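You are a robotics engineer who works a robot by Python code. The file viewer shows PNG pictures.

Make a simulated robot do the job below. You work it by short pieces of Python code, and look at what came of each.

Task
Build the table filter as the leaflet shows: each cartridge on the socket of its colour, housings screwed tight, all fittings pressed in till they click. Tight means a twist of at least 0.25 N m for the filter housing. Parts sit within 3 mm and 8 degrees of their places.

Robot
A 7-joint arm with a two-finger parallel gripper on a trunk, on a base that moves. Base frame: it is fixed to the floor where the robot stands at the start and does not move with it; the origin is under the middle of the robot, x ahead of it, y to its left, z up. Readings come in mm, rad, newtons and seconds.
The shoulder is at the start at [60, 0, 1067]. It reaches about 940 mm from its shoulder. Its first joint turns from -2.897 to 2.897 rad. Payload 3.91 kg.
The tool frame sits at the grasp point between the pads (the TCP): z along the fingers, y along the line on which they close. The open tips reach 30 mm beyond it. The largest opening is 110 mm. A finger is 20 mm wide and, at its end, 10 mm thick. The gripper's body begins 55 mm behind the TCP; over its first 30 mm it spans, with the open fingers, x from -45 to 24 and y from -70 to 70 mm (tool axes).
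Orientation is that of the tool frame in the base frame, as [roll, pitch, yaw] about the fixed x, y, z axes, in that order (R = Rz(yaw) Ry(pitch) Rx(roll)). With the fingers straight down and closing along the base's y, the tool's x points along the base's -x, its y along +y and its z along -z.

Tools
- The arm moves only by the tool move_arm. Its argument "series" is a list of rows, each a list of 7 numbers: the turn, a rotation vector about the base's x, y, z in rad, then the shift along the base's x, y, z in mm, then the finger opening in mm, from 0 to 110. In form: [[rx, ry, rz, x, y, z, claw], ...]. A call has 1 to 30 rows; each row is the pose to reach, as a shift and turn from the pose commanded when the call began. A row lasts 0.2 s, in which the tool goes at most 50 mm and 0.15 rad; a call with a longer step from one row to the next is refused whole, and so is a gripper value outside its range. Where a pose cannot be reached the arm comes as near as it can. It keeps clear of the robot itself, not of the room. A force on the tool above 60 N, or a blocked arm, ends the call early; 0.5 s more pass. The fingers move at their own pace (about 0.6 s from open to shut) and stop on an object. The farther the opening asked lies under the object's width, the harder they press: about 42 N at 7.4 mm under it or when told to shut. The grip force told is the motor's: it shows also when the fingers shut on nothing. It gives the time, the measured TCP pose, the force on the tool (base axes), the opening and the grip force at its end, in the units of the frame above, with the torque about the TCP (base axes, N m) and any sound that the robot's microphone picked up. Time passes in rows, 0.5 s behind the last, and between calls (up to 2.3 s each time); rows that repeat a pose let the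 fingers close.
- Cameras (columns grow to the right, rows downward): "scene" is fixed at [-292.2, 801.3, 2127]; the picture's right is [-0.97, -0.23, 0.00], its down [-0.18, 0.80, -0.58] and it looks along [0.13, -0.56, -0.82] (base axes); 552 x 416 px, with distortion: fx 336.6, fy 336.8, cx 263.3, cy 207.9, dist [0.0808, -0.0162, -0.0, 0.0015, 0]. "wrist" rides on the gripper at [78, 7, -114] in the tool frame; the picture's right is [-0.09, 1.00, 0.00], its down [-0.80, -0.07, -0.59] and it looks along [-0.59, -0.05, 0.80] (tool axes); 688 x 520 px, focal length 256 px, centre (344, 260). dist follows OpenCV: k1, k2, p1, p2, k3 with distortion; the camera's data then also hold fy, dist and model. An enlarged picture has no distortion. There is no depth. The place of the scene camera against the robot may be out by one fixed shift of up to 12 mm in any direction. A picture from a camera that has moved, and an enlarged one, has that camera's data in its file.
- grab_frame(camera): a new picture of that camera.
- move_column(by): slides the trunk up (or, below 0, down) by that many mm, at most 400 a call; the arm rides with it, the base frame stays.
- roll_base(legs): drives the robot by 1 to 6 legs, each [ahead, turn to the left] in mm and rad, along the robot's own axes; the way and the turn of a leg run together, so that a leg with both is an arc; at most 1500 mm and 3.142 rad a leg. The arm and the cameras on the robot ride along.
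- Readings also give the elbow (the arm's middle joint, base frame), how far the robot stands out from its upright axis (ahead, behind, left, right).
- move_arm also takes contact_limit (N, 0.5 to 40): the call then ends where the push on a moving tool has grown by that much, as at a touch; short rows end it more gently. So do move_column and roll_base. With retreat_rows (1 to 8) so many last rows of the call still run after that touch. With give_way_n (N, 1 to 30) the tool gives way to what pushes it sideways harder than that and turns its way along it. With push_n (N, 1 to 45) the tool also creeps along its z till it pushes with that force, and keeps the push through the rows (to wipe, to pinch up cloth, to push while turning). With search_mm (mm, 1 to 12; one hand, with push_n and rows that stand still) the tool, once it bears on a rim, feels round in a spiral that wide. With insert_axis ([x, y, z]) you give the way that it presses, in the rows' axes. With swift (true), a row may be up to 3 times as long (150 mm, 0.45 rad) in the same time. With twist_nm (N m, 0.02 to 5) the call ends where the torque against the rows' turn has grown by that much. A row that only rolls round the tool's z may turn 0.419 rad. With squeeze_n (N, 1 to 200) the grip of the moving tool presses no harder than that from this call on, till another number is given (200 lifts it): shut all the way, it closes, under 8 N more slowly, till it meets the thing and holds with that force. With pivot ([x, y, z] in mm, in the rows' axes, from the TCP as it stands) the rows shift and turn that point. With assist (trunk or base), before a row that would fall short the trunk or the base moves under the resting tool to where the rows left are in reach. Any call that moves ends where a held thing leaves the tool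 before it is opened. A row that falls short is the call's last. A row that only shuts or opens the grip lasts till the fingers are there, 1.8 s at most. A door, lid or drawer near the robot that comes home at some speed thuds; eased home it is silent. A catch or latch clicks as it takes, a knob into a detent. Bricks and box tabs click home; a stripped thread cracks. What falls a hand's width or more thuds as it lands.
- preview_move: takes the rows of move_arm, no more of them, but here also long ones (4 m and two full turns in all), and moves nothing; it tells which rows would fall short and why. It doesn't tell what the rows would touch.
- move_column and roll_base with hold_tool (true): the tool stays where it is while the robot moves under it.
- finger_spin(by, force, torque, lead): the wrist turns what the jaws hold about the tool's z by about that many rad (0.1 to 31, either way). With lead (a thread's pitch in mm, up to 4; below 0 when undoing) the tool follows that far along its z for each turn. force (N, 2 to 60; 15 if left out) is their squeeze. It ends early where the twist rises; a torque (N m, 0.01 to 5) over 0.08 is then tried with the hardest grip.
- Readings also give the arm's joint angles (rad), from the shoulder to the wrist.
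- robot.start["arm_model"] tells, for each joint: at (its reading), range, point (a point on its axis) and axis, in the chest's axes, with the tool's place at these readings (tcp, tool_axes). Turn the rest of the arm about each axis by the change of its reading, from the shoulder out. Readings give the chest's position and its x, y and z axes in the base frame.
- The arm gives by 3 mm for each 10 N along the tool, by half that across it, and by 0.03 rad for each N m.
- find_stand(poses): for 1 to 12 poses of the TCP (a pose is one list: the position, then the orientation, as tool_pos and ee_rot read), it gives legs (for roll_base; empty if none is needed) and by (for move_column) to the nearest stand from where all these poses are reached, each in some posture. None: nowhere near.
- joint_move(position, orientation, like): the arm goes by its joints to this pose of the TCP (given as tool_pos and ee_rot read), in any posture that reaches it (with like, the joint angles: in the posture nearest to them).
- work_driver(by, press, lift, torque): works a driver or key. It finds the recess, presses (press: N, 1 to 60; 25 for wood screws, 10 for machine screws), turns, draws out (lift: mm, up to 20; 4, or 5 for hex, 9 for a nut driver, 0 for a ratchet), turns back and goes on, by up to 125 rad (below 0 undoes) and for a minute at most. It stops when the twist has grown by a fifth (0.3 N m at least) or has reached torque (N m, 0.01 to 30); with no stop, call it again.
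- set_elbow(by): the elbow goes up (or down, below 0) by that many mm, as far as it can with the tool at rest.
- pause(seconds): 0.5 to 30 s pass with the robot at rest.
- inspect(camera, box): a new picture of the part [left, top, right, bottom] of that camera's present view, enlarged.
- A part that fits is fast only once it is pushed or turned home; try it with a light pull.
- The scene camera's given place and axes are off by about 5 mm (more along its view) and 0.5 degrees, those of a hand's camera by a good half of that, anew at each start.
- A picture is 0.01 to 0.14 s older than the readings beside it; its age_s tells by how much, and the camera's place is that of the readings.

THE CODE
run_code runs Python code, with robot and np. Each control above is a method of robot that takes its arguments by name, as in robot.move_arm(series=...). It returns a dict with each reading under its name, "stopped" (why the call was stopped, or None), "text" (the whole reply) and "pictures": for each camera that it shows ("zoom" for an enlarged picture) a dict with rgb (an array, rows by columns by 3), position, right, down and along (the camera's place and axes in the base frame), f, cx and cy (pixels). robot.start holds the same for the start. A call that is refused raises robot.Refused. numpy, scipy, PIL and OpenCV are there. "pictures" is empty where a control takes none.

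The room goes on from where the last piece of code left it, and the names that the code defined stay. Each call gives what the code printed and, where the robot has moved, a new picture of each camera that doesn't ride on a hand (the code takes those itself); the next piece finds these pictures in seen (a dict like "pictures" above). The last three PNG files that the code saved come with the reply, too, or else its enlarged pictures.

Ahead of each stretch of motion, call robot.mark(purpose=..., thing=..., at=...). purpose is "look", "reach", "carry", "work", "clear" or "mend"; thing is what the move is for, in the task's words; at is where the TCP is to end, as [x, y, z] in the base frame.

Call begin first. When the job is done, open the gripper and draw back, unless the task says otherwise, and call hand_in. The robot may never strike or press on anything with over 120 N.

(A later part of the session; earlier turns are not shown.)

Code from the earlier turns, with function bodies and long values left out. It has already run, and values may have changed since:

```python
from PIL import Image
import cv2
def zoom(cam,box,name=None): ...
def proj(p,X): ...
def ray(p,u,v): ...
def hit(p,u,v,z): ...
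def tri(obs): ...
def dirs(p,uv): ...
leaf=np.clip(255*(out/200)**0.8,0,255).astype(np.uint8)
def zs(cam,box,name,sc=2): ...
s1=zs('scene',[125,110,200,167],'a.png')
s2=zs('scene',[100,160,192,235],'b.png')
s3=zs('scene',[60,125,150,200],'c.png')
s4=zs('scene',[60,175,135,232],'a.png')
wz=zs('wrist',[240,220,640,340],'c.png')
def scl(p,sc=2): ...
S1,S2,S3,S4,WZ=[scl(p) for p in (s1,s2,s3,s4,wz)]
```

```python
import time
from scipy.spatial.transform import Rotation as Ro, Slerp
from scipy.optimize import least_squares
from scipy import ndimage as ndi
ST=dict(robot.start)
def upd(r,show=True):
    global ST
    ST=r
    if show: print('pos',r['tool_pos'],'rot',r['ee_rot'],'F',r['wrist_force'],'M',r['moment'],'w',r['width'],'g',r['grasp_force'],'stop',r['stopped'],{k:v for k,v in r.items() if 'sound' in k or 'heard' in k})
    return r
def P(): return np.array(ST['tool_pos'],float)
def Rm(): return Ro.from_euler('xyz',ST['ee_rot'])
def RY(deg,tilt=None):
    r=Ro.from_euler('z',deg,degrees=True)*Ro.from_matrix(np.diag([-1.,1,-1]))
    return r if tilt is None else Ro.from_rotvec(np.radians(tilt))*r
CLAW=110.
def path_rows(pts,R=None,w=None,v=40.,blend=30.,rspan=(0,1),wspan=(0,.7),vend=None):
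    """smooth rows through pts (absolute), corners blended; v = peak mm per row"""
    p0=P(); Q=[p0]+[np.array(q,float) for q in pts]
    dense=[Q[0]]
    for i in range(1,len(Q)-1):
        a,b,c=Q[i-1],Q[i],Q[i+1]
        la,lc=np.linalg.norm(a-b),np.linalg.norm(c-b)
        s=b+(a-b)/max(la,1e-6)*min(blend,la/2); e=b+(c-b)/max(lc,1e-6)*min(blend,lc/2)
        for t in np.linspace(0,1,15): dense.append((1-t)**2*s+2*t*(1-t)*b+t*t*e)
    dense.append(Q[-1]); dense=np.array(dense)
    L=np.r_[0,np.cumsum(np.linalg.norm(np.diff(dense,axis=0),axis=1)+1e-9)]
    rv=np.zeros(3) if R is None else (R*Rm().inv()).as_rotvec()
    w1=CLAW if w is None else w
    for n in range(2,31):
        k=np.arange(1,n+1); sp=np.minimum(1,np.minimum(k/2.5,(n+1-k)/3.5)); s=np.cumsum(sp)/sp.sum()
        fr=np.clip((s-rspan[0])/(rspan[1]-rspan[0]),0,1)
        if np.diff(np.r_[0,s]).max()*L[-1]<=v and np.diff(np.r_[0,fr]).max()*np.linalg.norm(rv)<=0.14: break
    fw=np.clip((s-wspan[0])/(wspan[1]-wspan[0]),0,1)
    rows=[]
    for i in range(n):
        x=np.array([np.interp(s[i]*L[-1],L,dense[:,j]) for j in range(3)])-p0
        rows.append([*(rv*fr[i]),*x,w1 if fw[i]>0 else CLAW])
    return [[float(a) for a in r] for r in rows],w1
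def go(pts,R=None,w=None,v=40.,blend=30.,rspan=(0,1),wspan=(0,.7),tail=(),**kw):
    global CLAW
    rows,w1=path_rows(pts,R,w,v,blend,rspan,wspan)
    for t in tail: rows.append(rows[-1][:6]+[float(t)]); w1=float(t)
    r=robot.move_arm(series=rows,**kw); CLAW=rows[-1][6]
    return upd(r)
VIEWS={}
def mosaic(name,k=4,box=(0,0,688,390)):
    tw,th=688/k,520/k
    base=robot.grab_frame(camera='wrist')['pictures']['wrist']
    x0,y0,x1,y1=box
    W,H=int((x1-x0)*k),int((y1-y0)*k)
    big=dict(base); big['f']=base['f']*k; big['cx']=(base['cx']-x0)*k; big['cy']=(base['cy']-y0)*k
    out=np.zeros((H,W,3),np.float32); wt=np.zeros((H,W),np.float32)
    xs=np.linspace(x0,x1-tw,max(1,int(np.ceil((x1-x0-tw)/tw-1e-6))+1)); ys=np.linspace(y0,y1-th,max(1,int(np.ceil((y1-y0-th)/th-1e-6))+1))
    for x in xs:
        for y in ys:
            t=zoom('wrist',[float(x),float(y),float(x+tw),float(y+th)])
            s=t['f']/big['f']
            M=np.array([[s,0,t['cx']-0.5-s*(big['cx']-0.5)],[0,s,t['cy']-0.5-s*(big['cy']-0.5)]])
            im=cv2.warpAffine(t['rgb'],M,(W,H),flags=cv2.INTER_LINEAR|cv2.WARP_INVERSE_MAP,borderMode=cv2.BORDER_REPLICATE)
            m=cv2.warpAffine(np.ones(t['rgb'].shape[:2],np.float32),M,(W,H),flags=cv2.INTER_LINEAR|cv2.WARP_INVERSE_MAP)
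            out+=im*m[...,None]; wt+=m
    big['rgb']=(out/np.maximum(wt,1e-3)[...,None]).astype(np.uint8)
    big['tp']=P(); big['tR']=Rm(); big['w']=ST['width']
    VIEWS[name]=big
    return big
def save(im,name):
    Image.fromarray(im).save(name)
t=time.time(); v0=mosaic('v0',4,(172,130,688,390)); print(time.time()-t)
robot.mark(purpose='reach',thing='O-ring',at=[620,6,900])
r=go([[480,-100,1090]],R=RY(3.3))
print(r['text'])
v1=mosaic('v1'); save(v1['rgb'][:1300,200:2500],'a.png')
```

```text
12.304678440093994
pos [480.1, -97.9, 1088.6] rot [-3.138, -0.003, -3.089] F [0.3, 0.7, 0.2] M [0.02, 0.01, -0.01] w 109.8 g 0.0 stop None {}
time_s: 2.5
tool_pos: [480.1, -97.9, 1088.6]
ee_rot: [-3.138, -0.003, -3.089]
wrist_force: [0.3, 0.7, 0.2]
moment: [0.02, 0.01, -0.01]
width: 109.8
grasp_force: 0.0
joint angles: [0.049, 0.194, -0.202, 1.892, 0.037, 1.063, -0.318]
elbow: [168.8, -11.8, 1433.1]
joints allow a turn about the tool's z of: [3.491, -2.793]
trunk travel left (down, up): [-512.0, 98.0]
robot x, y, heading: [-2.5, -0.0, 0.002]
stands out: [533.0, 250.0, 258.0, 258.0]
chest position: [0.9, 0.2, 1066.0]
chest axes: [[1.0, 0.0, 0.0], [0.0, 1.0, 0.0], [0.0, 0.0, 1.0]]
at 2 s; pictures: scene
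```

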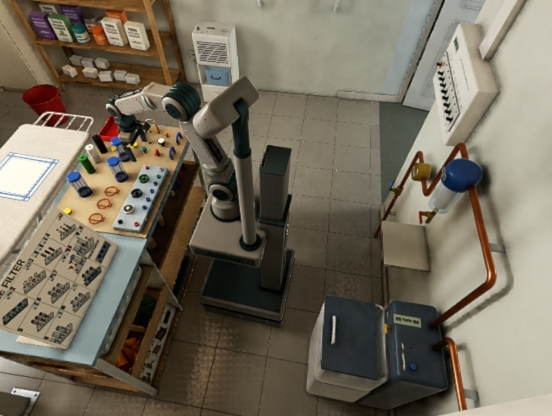

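View /workdir/runs/start0/a.png

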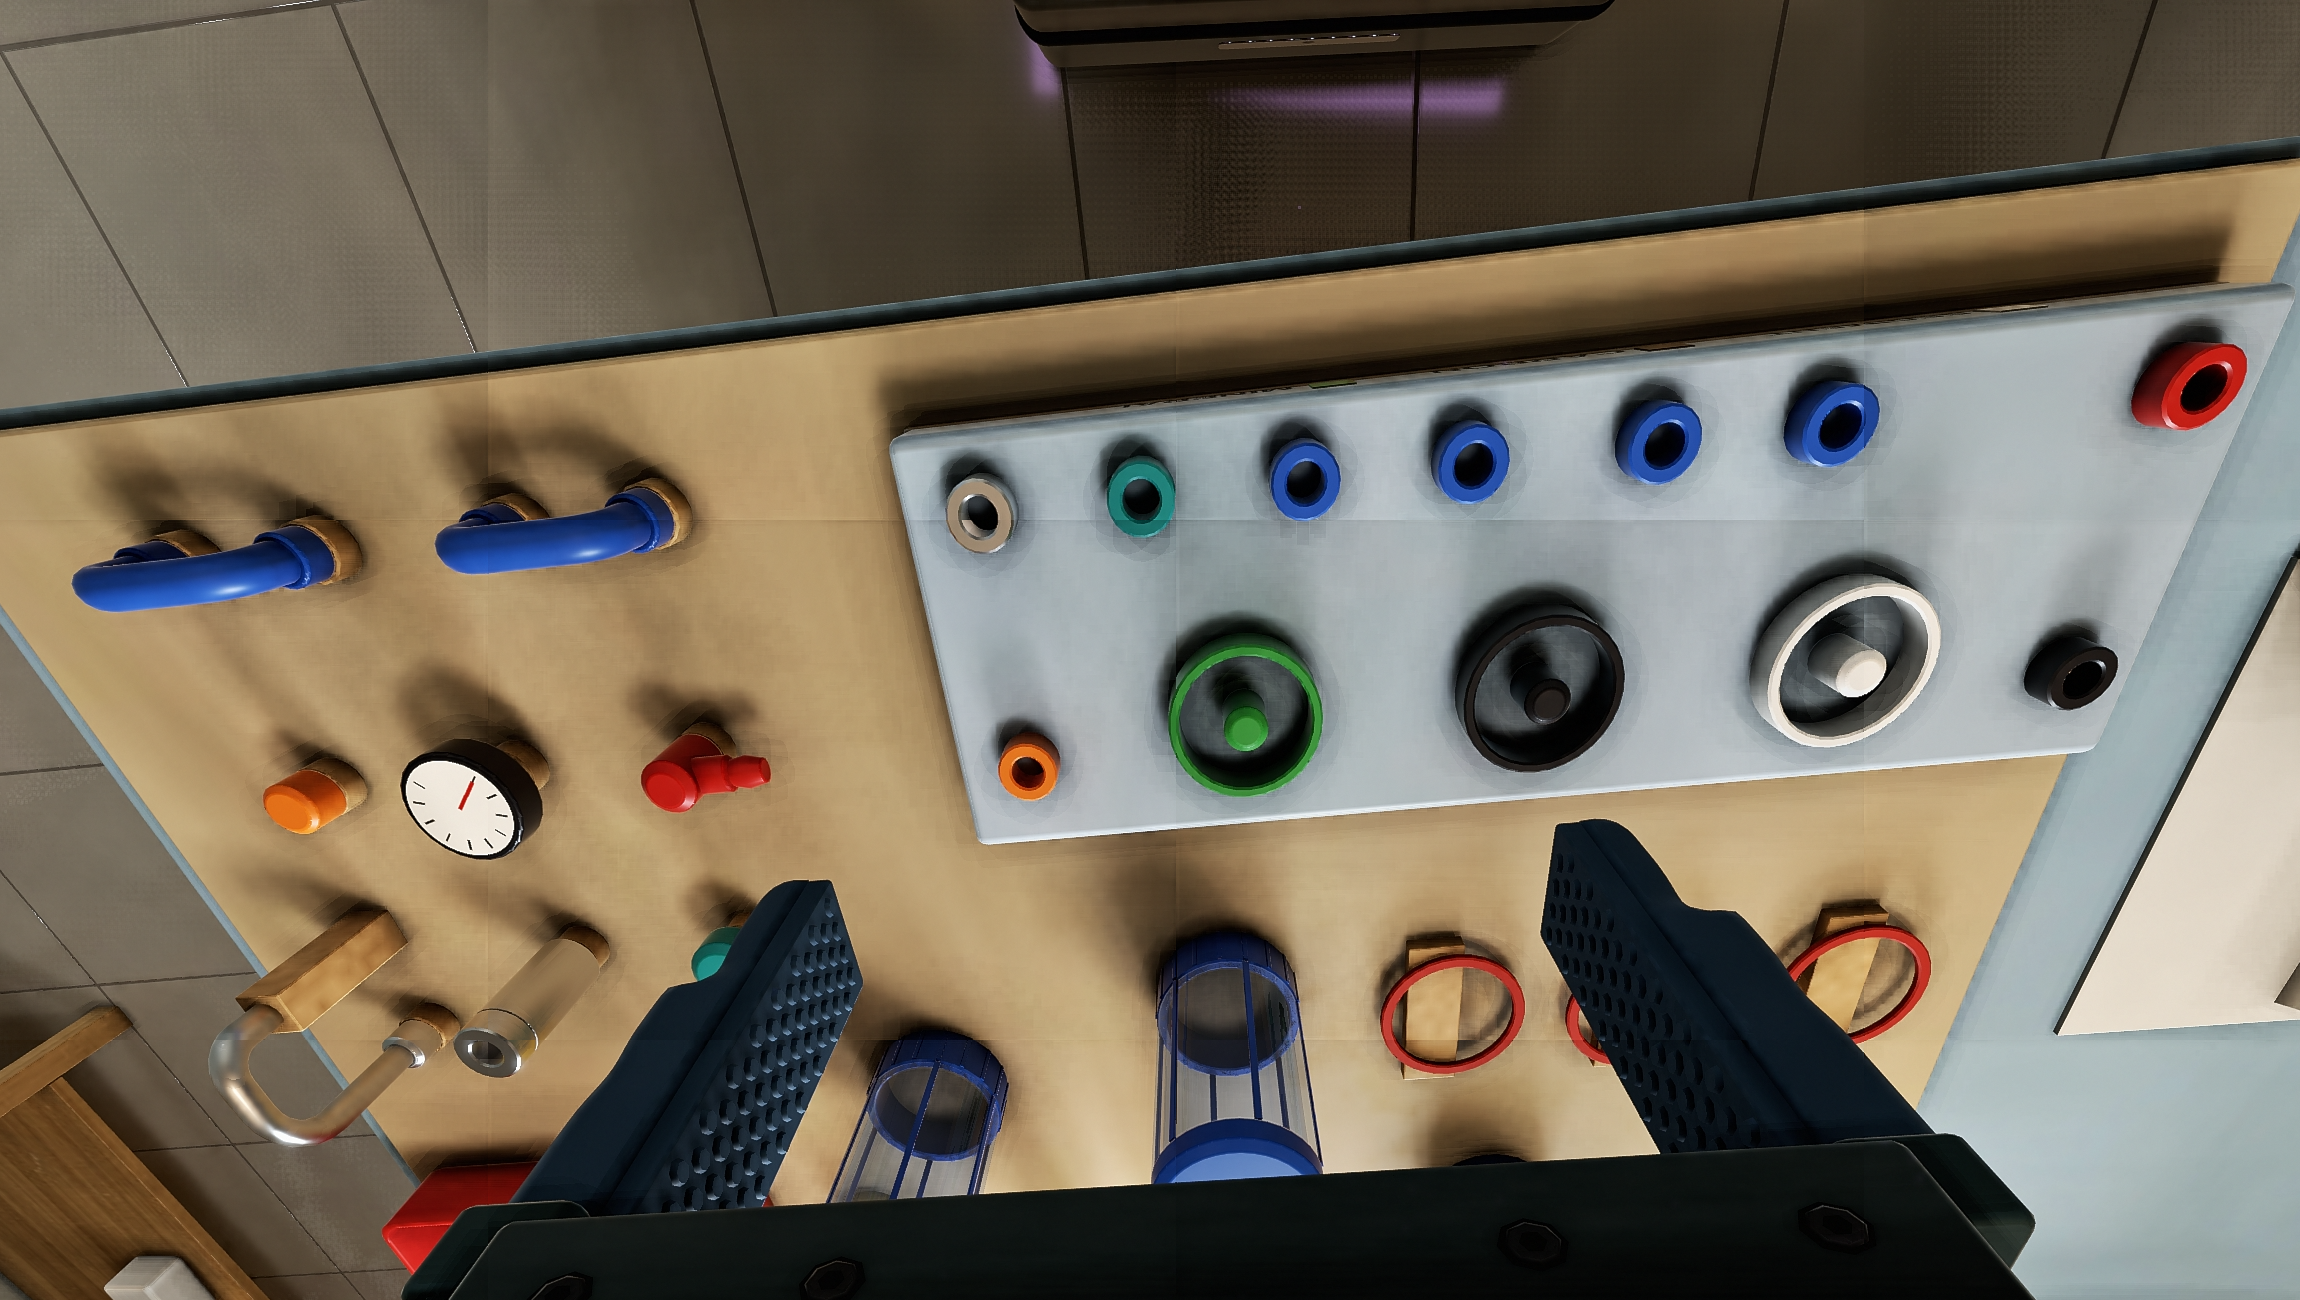

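```python
r=go([[565,2,1025]],R=RY(3.3),w=76)
v2=mosaic('v2'); save(v2['rgb'][:1300,200:2500],'a.png')
```

```text
pos [564.3, 0.9, 1027.3] rot [3.139, 0.003, -3.079] F [0.2, -0.2, -0.2] M [0.0, -0.01, -0.01] w 76.0 g 0.1 stop None {}
at 4 s; pictures: scene
```

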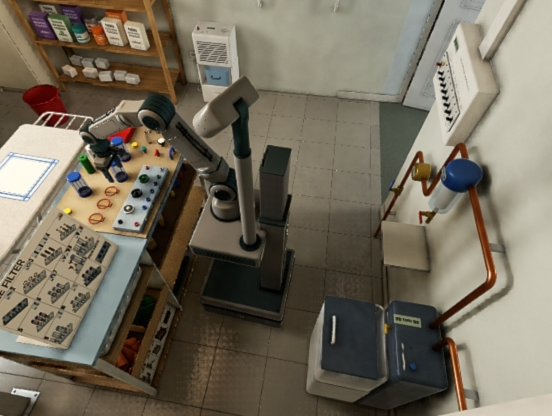

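View /workdir/runs/start0/a.png

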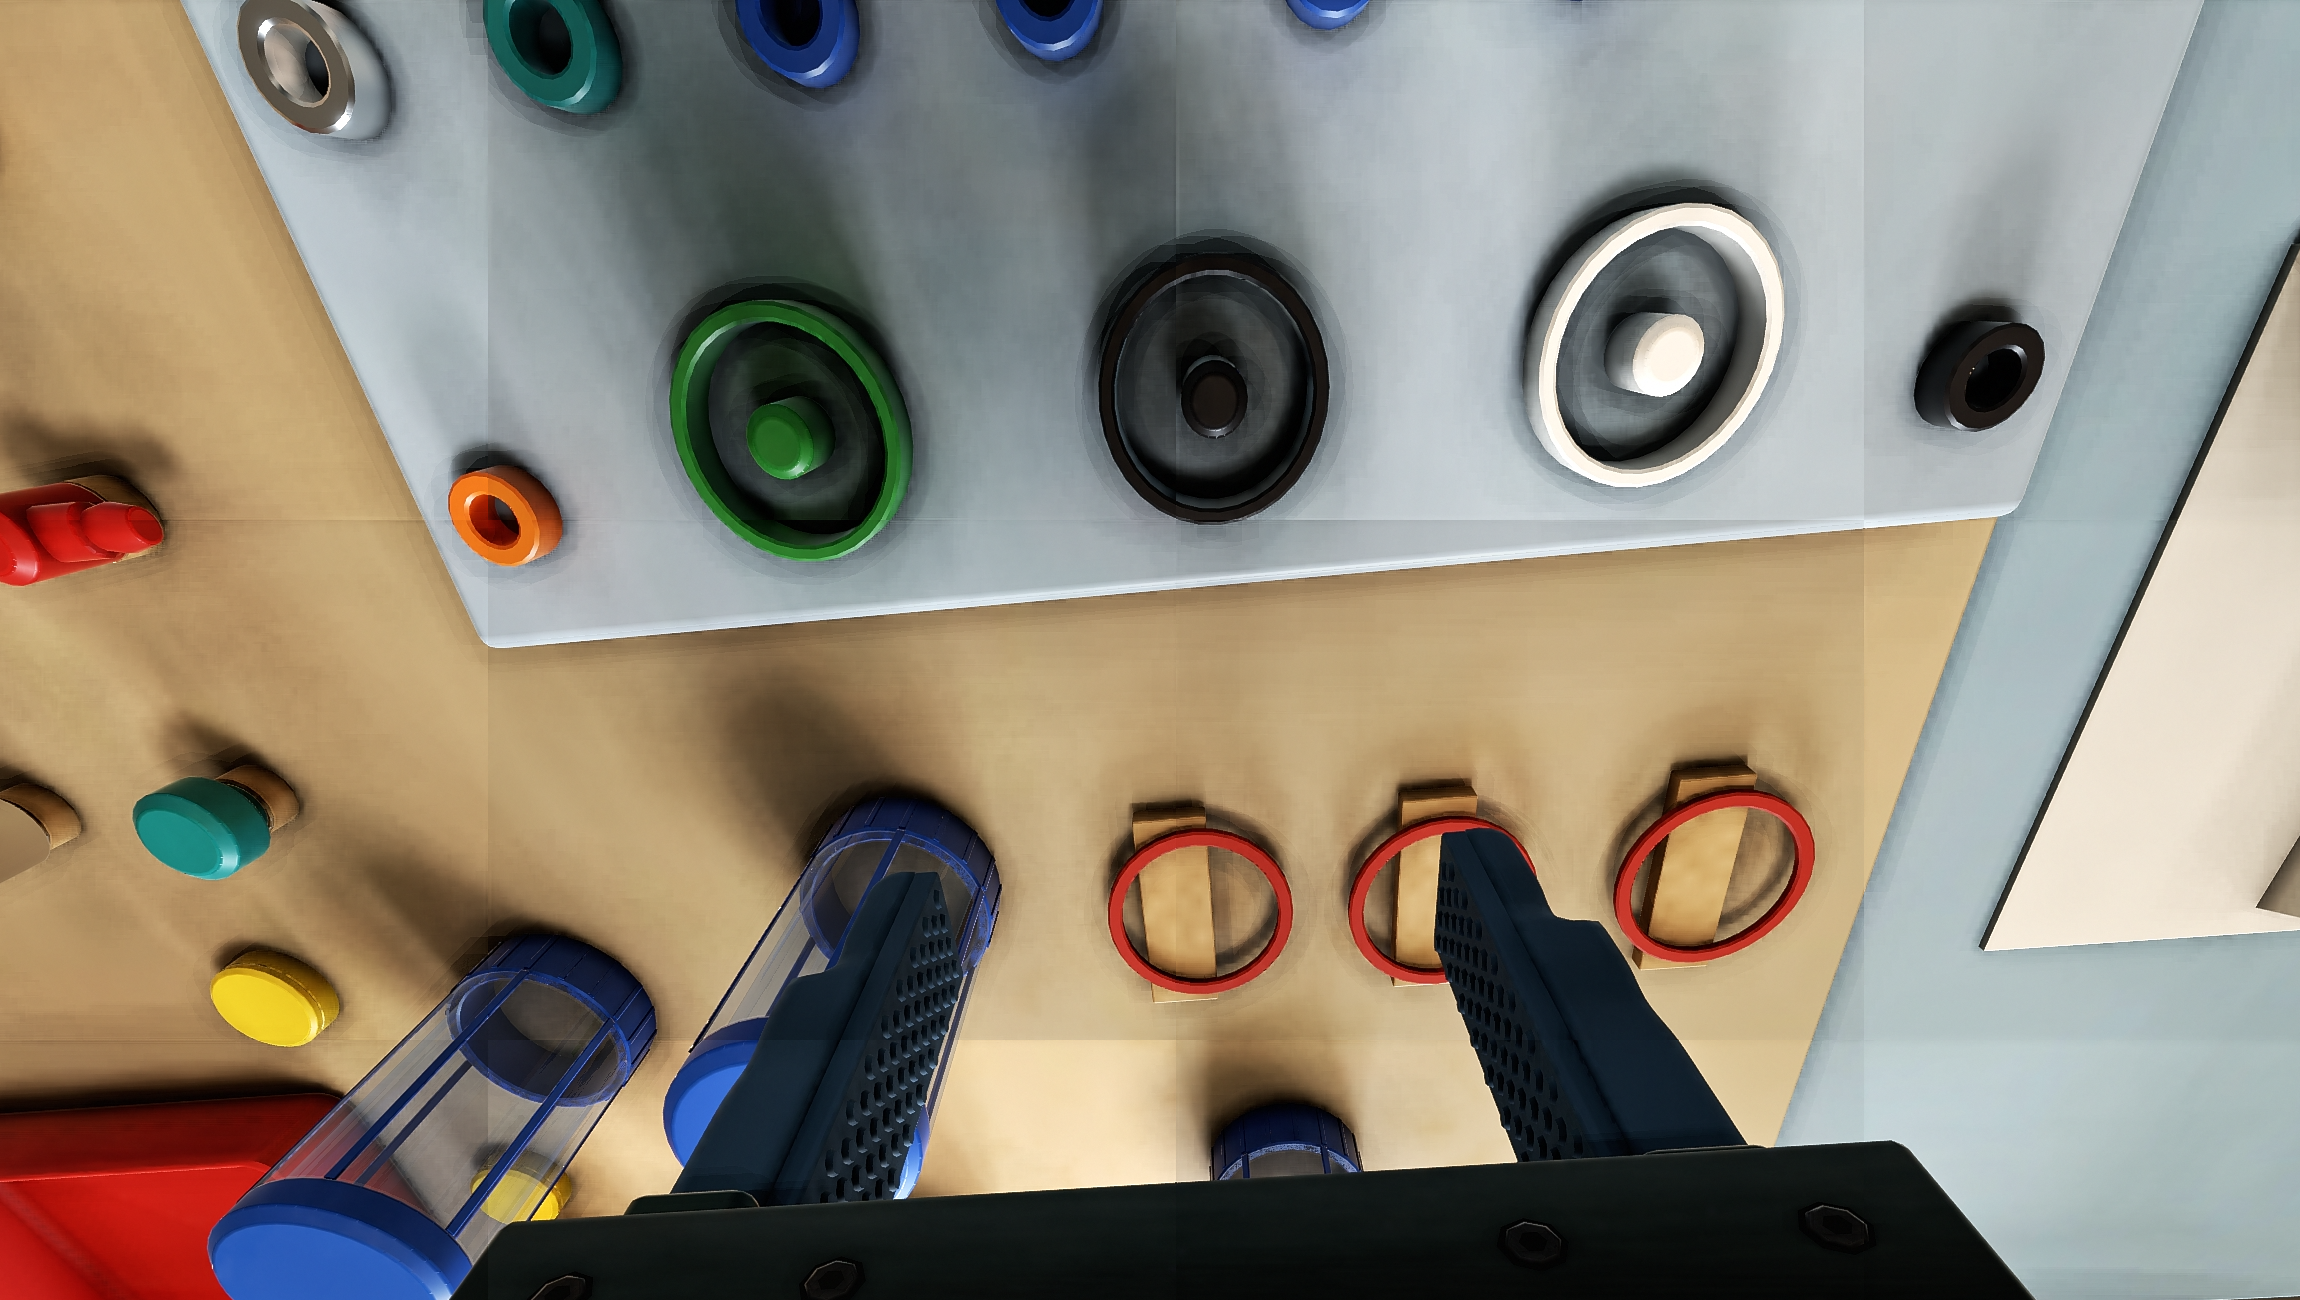

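```python
np.set_printoptions(precision=2,suppress=True,linewidth=160)
def mount(v):
    R=v['tR'].as_matrix(); C=np.stack([v['right'],v['down'],v['along']],1)
    return R.T@(v['position']-v['tp']), R.T@C
for n,v in VIEWS.items():
    t,C=mount(v); print(n,t,np.degrees(Ro.from_matrix(C).as_euler('xyz')),v['f'],v['cx'],v['cy'])
def rect(v,c,z,half=(40,40),res=0.1):
    """top view at height z: up = +x, left = +y"""
    nx,ny=int(2*half[0]/res),int(2*half[1]/res)
    X=c[0]+half[0]-(np.arange(nx)+.5)*res; Y=c[1]+half[1]-(np.arange(ny)+.5)*res
    G=np.stack([*np.meshgrid(X,Y,indexing='ij'),np.full((nx,ny),float(z))],-1)
    uv=(proj(v,G)-0.5).astype(np.float32)
    return cv2.remap(v['rgb'],uv[...,0],uv[...,1],cv2.INTER_CUBIC)
for n,a,b in [('orange',(1026,770),(492,513)),('grey',(978,516),(298,62)),('teal',(1140,499),(541,35)),('black',(2084,677),(1997,378)),('Wpin',(1862,672),(1671,355)),('Gpin',(1245,730),(775,441)),('Kpin',(1549,702),(1214,398)),('r3',(1453,1014),(1200,911)),]:
    print(n,tri([(v1,a[0]+200,a[1]),(v2,b[0]+200,b[1])]))
# finger tip corners in the tool frame
def toolcam(v):
    t,C=mount(v); q=dict(v); q['position']=t;q['right'],q['down'],q['along']=C.T; return q
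for v,pts in [(v1,[(831,881),(862,981),(1556,824),(1541,933)]),(v2,[(937,873),(960,972),(1442,833),(1435,940)])]:
    q=toolcam(v); print([hit(q,u+200,w,30) for u,w in pts])
save(np.hstack([v2['rgb'][800:1100,1000:1250],v2['rgb'][800:1100,1550:1800]]).repeat(3,0).repeat(3,1),'a.png')
```

```text
v0 [  78.19   10.64 -115.07] [-36.5   -0.13  95.11] 1025.6 688.0 520.0
v1 [  77.82    7.86 -116.9 ] [-36.43  -0.06  95.06] 1025.6 1376.0 1040.0
v2 [  77.83    8.   -114.11] [-36.54   0.07  94.92] 1025.6 1376.0 1040.0
orange (array([ 524.75, -147.51,  889.6 ]), [array([ 0.7, -1.5]), array([-0.8,  2.2])])
grey (array([ 451.61, -152.3 ,  888.02]), [array([ 0.4, -0.9]), array([-0.5,  1.3])])
teal (array([ 449.05, -106.89,  888.78]), [array([0., 0.]), array([-0.1, -0.2])])
black (array([506.44, 173.39, 891.66]), [array([-1.8,  0.6]), array([ 2.5, -1.2])])
Wpin (array([500.5 , 102.32, 898.46]), [array([-1. ,  0.6]), array([ 1.4, -1.1])])
Gpin (array([511.14, -78.11, 899.12]), [array([ 0.2, -0.3]), array([-0.2,  0.4])])
Kpin (array([505.53,  11.89, 900.25]), [array([-0.3,  0.3]), array([ 0.3, -0.5])])
r3 (array([643.55,   8.5 , 863.48]), [array([ 0.3, -0.5]), array([-0.3,  0.7])])
[array([  6.11, -53.99,  30.  ]), array([-13.  , -54.19,  30.  ]), array([ 5.89, 60.09, 30.  ]), array([-13.56,  60.15,  30.  ])]
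[array([  6.95, -35.34,  30.  ]), array([-11.42, -35.63,  30.  ]), array([ 6.96, 42.72, 30.  ]), array([-12.02,  42.87,  30.  ])]
at 4 s; pictures: a.png
```

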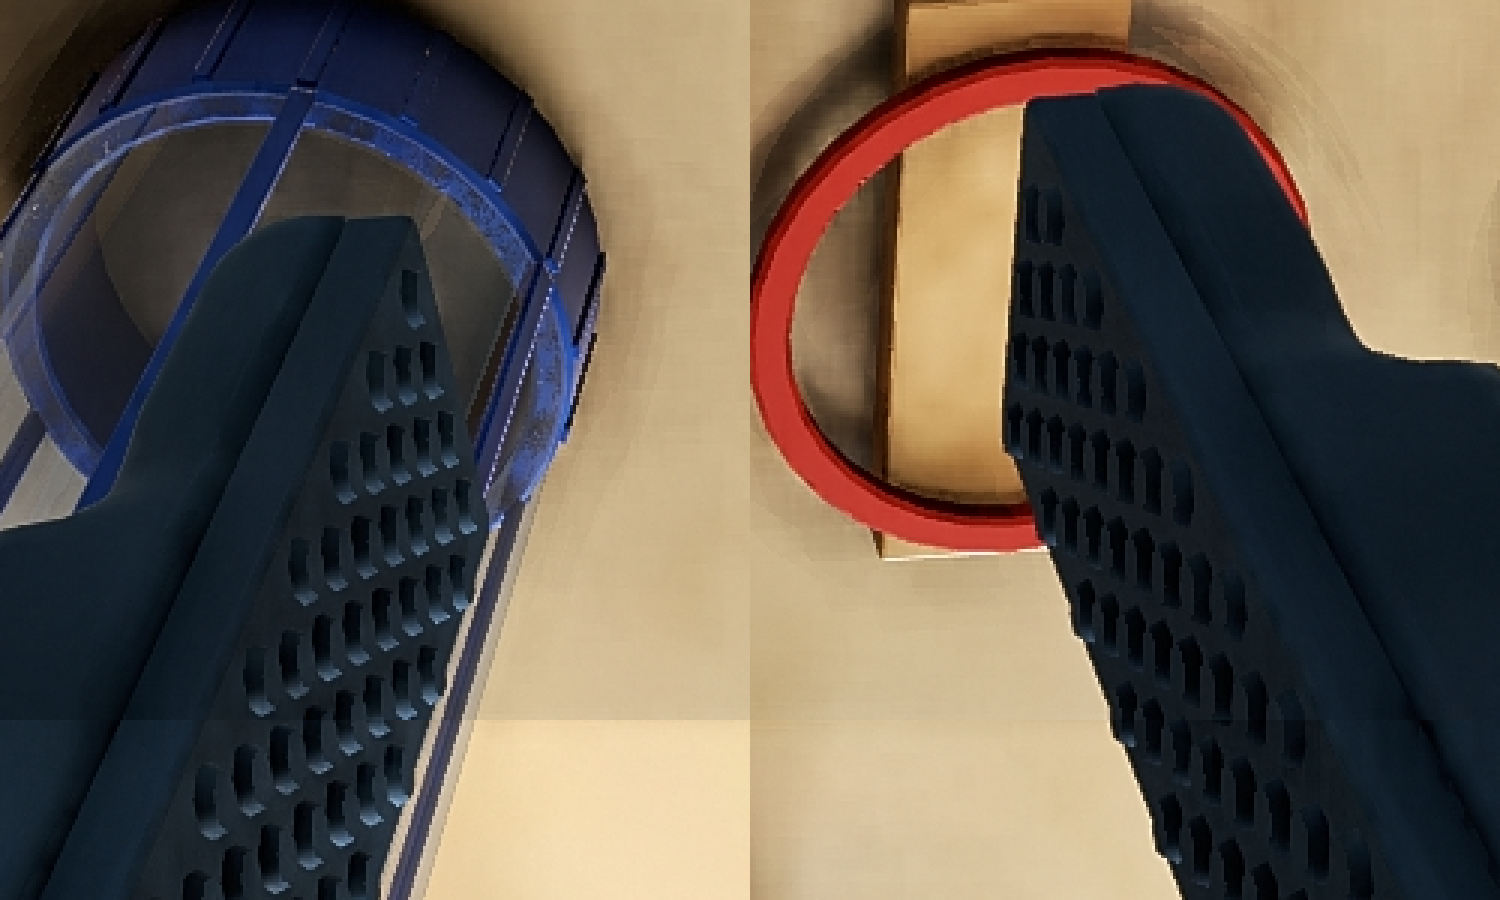

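```python
AM=robot.start['arm_model']
def fk(q,chest):
    T=np.eye(4)
    for a,p,q0,qi in zip(AM['axis'],AM['point'],AM['at'],q):
        a=np.array(a)/np.linalg.norm(a);R=Ro.from_rotvec(a*(qi-q0)).as_matrix();M=np.eye(4);M[:3,:3]=R;M[:3,3]=p-R@p;T=T@M
    return T[:3,:3]@AM['tcp']+T[:3,3]+chest, Ro.from_matrix(T[:3,:3]@np.array(AM['tool_axes']).T)
for v,q in [(v0,robot.start['joint angles']),(v1,[0.049, 0.194, -0.202, 1.892, 0.037, 1.063, -0.318]),(v2,ST['joint angles'])]:
    p,R=fk(q,np.array([0.9,0.2,1066])); w=dict(v);w['tp']=p;w['tR']=R;t,C=mount(w);print(p,t,np.degrees(Ro.from_matrix(C).as_euler('xyz')))
print(ST['text'])
row=[]
for v in (v1,v2):
    row.append(np.hstack([rect(v,(524.7,-147.5),890,(30,14)),rect(v,(511,-78),892,(30,30)),rect(v,(500.5,102),892,(30,30)),rect(v,(643.5,8.5),863.5,(30,33))]))
save(np.vstack(row),'a.png')
```

```text
[ 227.56 -260.06 1126.03] [  79.33    9.36 -115.9 ] [-36.47  -0.    95.05]
[ 481.6   -98.28 1088.61] [  79.54    8.15 -116.73] [-36.54   0.03  95.07]
[ 564.9     1.1  1025.15] [  78.59    8.09 -116.15] [-36.63   0.03  95.03]
time_s: 4.1
tool_pos: [564.3, 0.9, 1027.3]
ee_rot: [3.139, 0.003, -3.079]
wrist_force: [0.2, -0.2, -0.2]
moment: [0.0, -0.01, -0.01]
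width: 76.0
grasp_force: 0.1
joint angles: [-0.093, 0.433, -0.12, 1.737, 0.065, 0.974, -0.117]
elbow: [253.8, 13.7, 1396.1]
joints allow a turn about the tool's z of: [3.84, -3.84]
trunk travel left (down, up): [-512.0, 98.0]
robot x, y, heading: [-2.5, -0.0, 0.002]
stands out: [610.0, 250.0, 258.0, 258.0]
chest position: [1.0, 0.3, 1066.0]
chest axes: [[1.0, 0.0001, -0.0001], [-0.0001, 1.0, -0.0001], [0.0001, 0.0001, 1.0]]
at 4 s; pictures: none, as the robot has not moved
```

View /workdir/runs/start0/a.png

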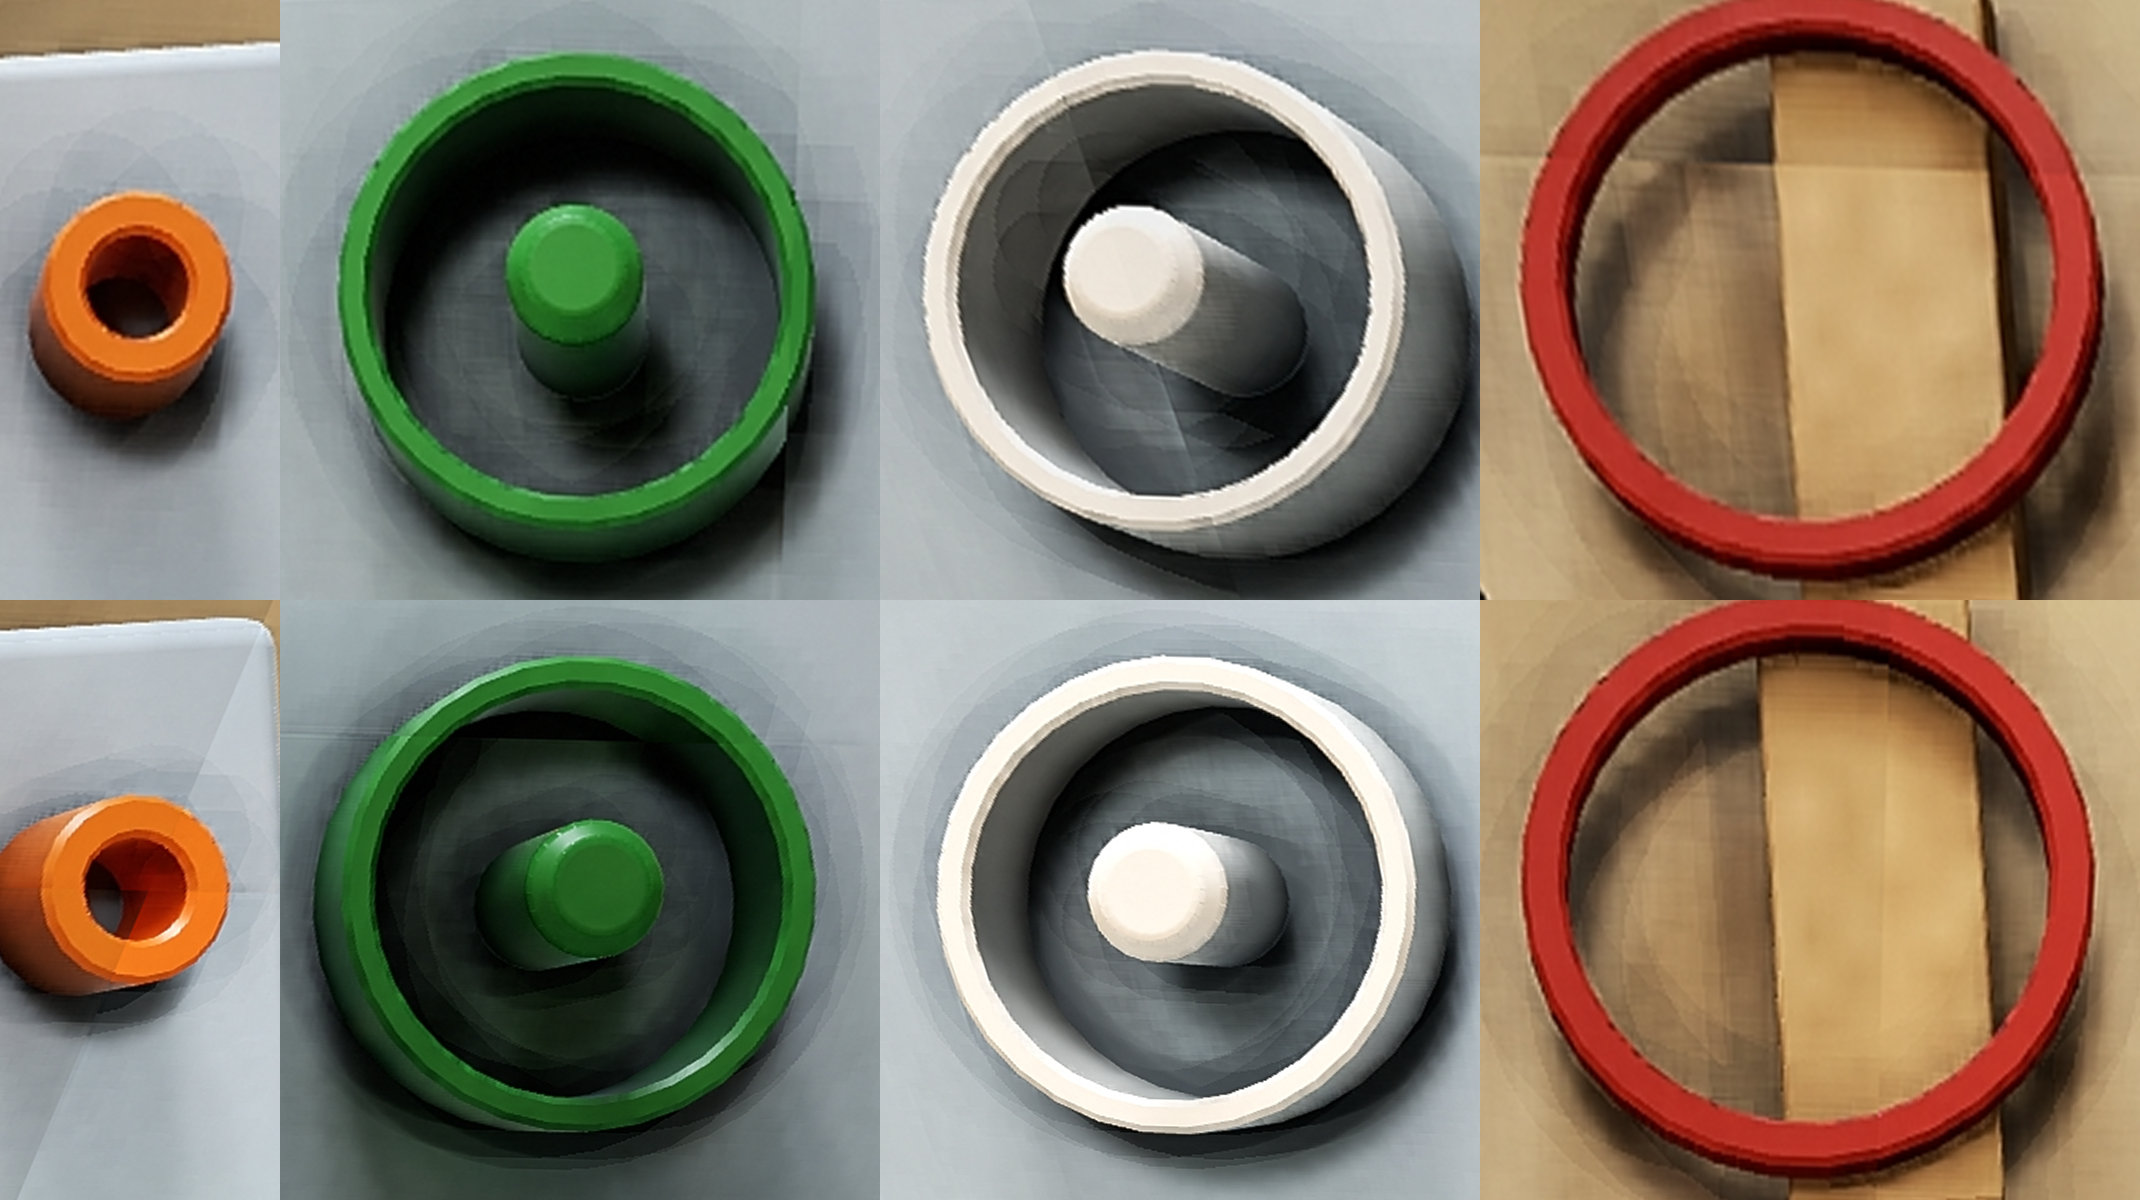

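```python
def edgepts(v,c,r,side,win=1.0,span=95,n=60,mask=None,minc=12):
    c=np.array(c,float); d=c[:2]-v['position'][:2]; a0=np.arctan2(d[1],d[0])+(np.pi if side=='near' else 0)
    A=a0+np.radians(np.linspace(-span,span,n)); s=np.arange(-win-.4,win+.401,0.04)
    G=np.stack([c[0]+np.cos(A)[:,None]*(r+s),c[1]+np.sin(A)[:,None]*(r+s),np.full((n,len(s)),c[2])],-1)
    uv=proj(v,G); H,W=v['rgb'].shape[:2]
    ok=((uv[...,0]>2)&(uv[...,0]<W-3)&(uv[...,1]>2)&(uv[...,1]<H-3)).all(1)
    u=(uv-.5).astype(np.float32); pr=cv2.remap(v['rgb'],u[...,0],u[...,1],cv2.INTER_LINEAR).astype(float)
    g=np.linalg.norm(ndi.gaussian_filter1d(pr,3,axis=1,order=1),axis=-1); g[:,:10]=0; g[:,-10:]=0
    j=g.argmax(1); out=[]
    for i in range(n):
        if ok[i] and 10<j[i]<len(s)-11 and g[i,j[i]]*7.5>minc: out.append(uv[i,j[i]])
    return np.array(out).reshape(-1,2)
def hits(v,uv,z):
    d=v['along']+((uv[:,0]-v['cx'])/v['f'])[:,None]*v['right']+((uv[:,1]-v['cy'])/v['f'])[:,None]*v['down']
    return v['position']+d*((z-v['position'][2])/d[:,2])[:,None]
def fitc(v,c,ro=None,ri=None,wins=(2,1,.6),free=False,span=95):
    c=np.array(c,float); k=1.
    for win in wins:
        E=[(edgepts(v,c,r*k,s,win,span),r) for r,s in((ro,'far'),(ri,'near')) if r]
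        Pn=[(hits(v,e,c[2])[:,:2],r) for e,r in E]
        f=lambda x:np.concatenate([np.linalg.norm(p-x[:2],axis=1)-r*(x[2] if free else 1) for p,r in Pn]+[[1e-3*(x[2]-1)]])
        s=least_squares(f,[c[0],c[1],k],loss='cauchy',f_scale=0.15); c[:2]=s.x[:2]; k=s.x[2] if free else 1
    return c,k,np.median(abs(s.fun)),E
TY=dict(port=(10.1,5.1),sock=(23.8,20.2),ring=(28.6,24.3))
init={'v0':dict(grey=(600,506),teal=(690,496),b2=(978,465),b1=(1073,454),red=(1271,431),black=(1209,545)),
'v1':dict(grey=(978,516),teal=(1140,499),b4=(1305,481),b3=(1473,463),b2=(1665,444),b1=(1841,425),red=(2204,386),black=(2084,677),orange=(1026,770),G=(1245,719),K=(1545,695),W=(1854,664),r3=(1453,1014)),
'v2':dict(grey=(298,62),teal=(541,35),orange=(492,513),black=(1997,378),G=(782,434),K=(1214,395),W=(1663,350),r3=(1200,913),r1=(1713,879))}
typ=lambda n:'sock' if n in 'GKW' else 'ring' if n[0]=='r' and n!='red' else 'port'
Z0=dict(port=889.5,sock=892,ring=863.5)
OBS=[];F0={}
for vn,d in init.items():
    v=VIEWS[vn]
    for n,(a,b) in d.items():
        t=typ(n); c=hit(WZ,a,b,Z0[t]) if vn=='v0' else hit(v,a+200,b,Z0[t])
        c,k,res,E=fitc(v,c,*TY[t],wins=(1.5,1,.6),free=True); print(vn,n,c,round(k,3),round(res,2),[len(e) for e,_ in E])
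        OBS.append((vn,n,E[0][0],E[1][0])); 
        if vn!='v0': F0[n]=c
```

```text
v0 grey [ 454.3  -150.15  889.5 ] 0.964 0.14 [41, 49]
v0 teal [ 451.97 -105.14  889.5 ] 0.956 0.1 [59, 55]
v0 b2 [444.43  36.1  889.5 ] 0.965 0.13 [51, 60]
v0 b1 [441.8   81.77 889.5 ] 0.966 0.16 [55, 58]
v0 red [436.99 173.11 889.5 ] 0.962 0.15 [54, 59]
v0 black [512.13 177.76 889.5 ] 0.975 0.12 [47, 56]
v1 grey [ 451.63 -151.53  889.5 ] 0.956 0.08 [56, 54]
v1 teal [ 448.81 -106.56  889.5 ] 0.95 0.11 [60, 60]
v1 b4 [446.22 -61.55 889.5 ] 0.955 0.09 [60, 60]
v1 b3 [443.76 -16.39 889.5 ] 0.964 0.09 [53, 59]
v1 b2 [440.81  34.   889.5 ] 0.963 0.09 [59, 54]
v1 b1 [438.14  79.39 889.5 ] 0.961 0.11 [57, 56]
v1 red [432.86 170.44 889.5 ] 0.963 0.09 [60, 60]
v1 black [507.48 175.18 889.5 ] 0.958 0.1 [60, 53]
v1 orange [ 525.78 -147.28  889.5 ] 0.944 0.08 [60, 59]
v1 G [511.64 -77.72 892.  ] 1.006 0.08 [60, 59]
v1 K [506.54  12.65 892.  ] 1.011 0.07 [60, 49]
v1 W [501.42 103.49 892.  ] 1.014 0.07 [58, 60]
v1 r3 [644.25   8.76 863.5 ] 0.951 0.18 [31, 43]
v2 grey [ 451.91 -151.22  889.5 ] 0.947 0.07 [42, 54]
v2 teal [ 449.26 -106.41  889.5 ] 0.957 0.08 [32, 49]
v2 orange [ 525.73 -147.05  889.5 ] 0.952 0.08 [60, 60]
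v2 black [506.84 173.48 889.5 ] 0.963 0.1 [60, 49]
v2 G [511.64 -77.64 892.  ] 1.005 0.08 [53, 55]
v2 K [506.06  11.96 892.  ] 1.008 0.1 [60, 53]
v2 W [500.98 102.21 892.  ] 1.009 0.04 [59, 60]
v2 r3 [645.63   8.73 863.5 ] 1.001 0.06 [60, 59]
v2 r1 [637.27 164.77 863.5 ] 1.007 0.1 [59, 57]
at 4 s; pictures: none, as the robot has not moved
```

```python
TY=dict(port=(9.85,4.7),sock=(23.8,20.2),ring=(28.6,24.3))
OBS=[]
for vn,d in init.items():
    v=VIEWS[vn]
    for n,(a,b) in d.items():
        t=typ(n); c=hit(WZ,a,b,Z0[t]) if vn=='v0' else hit(v,a+200,b,Z0[t])
        if vn=='v1' and n=='r3': c=np.array([645.5,9.5,863.5])
        c,k,res,E=fitc(v,c,*TY[t],wins=(1.2,.7,.5),free=True)
        OBS.append((vn,n,E[0][0],E[1][0]))
def Cm_(v): return np.stack([v['right'],v['down'],v['along']],1)
def setcam(v,pos,C):
    q=dict(v); q['position']=pos; q['right'],q['down'],q['along']=C.T; return q
def BA(OBS,sp=0.5,sr=0.0015):
    vs=sorted({o[0] for o in OBS}); ns=list(F0); ts=list(TY)
    x0=np.r_[np.zeros(3),np.zeros(6*len(vs)),np.concatenate([F0[n][:2] for n in ns]),np.concatenate([[Z0[t],*TY[t]] for t in ts])]
    def un(x):
        dR=Ro.from_rotvec(x[:3]*1e-3).as_matrix(); V={}
        for i,n in enumerate(vs):
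            e=x[3+6*i:9+6*i]; v=VIEWS[n]; V[n]=setcam(v,v['position']+e[:3],Ro.from_rotvec(e[3:]*1e-3).as_matrix()@Cm_(v)@dR)
        o=3+6*len(vs); F={n:x[o+2*i:o+2*i+2] for i,n in enumerate(ns)}; o+=2*len(ns)
        T={t:x[o+3*i:o+3*i+3] for i,t in enumerate(ts)}
        return V,F,T
    def f(x):
        V,F,T=un(x); r=[]
        for vn,n,eo,ei in OBS:
            z,ro,ri=T[typ(n)]
            for e,rr in((eo,ro),(ei,ri)):
                d=(np.linalg.norm(hits(V[vn],e,z)[:,:2]-F[n],axis=1)-rr)/0.15
                r.append(np.sign(d)*np.sqrt(np.log1p(d*d))/3)
        e=x[3:3+6*len(vs)].reshape(-1,6); r+= [e[:,:3].ravel()/sp,e[:,3:].ravel()*1e-3/sr,x[:3]/6]
        return np.concatenate(r)
    s=least_squares(f,x0); cov=np.linalg.inv(s.jac.T@s.jac)
    return s,un(s.x),np.sqrt(np.diag(cov)),vs
s,(V,F,T),sd,vs=BA(OBS)
print('dR mrad',s.x[:3],sd[:3],s.cost); print(s.x[3:3+6*len(vs)].reshape(-1,6)); print(F);print(T,sd[-9:])
print(np.linalg.norm(F['G']-F['W'])/2,np.degrees(np.arctan2(*(np.array([-1,1])*(F['red']-F['grey'])))))
save(np.vstack([np.hstack([v['rgb'][y:y+150,x:x+100].repeat(6,0).repeat(6,1) for x,y in xy]) for v,xy in [(v1,[(990,860),(1710,800)]),(v2,[(1090,850),(1600,810)])]]),'a.png')
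```

```text
dR mrad [ 2.06 -3.85 -4.06] [1.67 1.51 1.93] 56.85289142188445
[[-0.09 -0.03  0.13 -0.35 -0.26  0.21]
 [ 0.2   0.18 -0.51  0.01 -0.45  0.01]
 [-0.12 -0.15  0.38 -0.02  0.87 -0.15]]
{'grey': array([ 451.17, -152.78]), 'teal': array([ 448.47, -107.98]), 'b4': array([445.73, -63.14]), 'b3': array([443.06, -18.29]), 'b2': array([440.06,  31.54]), 'b1': array([437.31,  76.4 ]), 'red': array([431.89, 166.11]), 'black': array([505.69, 170.67]), 'orange': array([ 524.93, -148.39]), 'G': array([510.76, -79.21]), 'K': array([505.32,  10.5 ]), 'W': array([499.97, 100.29]), 'r3': array([645.55,   7.18]), 'r1': array([636.61, 163.65])}
{'port': array([891.24,   9.4 ,   5.08]), 'sock': array([893.34,  23.68,  20.39]), 'ring': array([861.64,  28.85,  24.39])} [0.64 0.03 0.03 0.64 0.06 0.06 0.86 0.1  0.09]
89.91528564441585 3.4590955842873767
at 4 s; pictures: a.png
```

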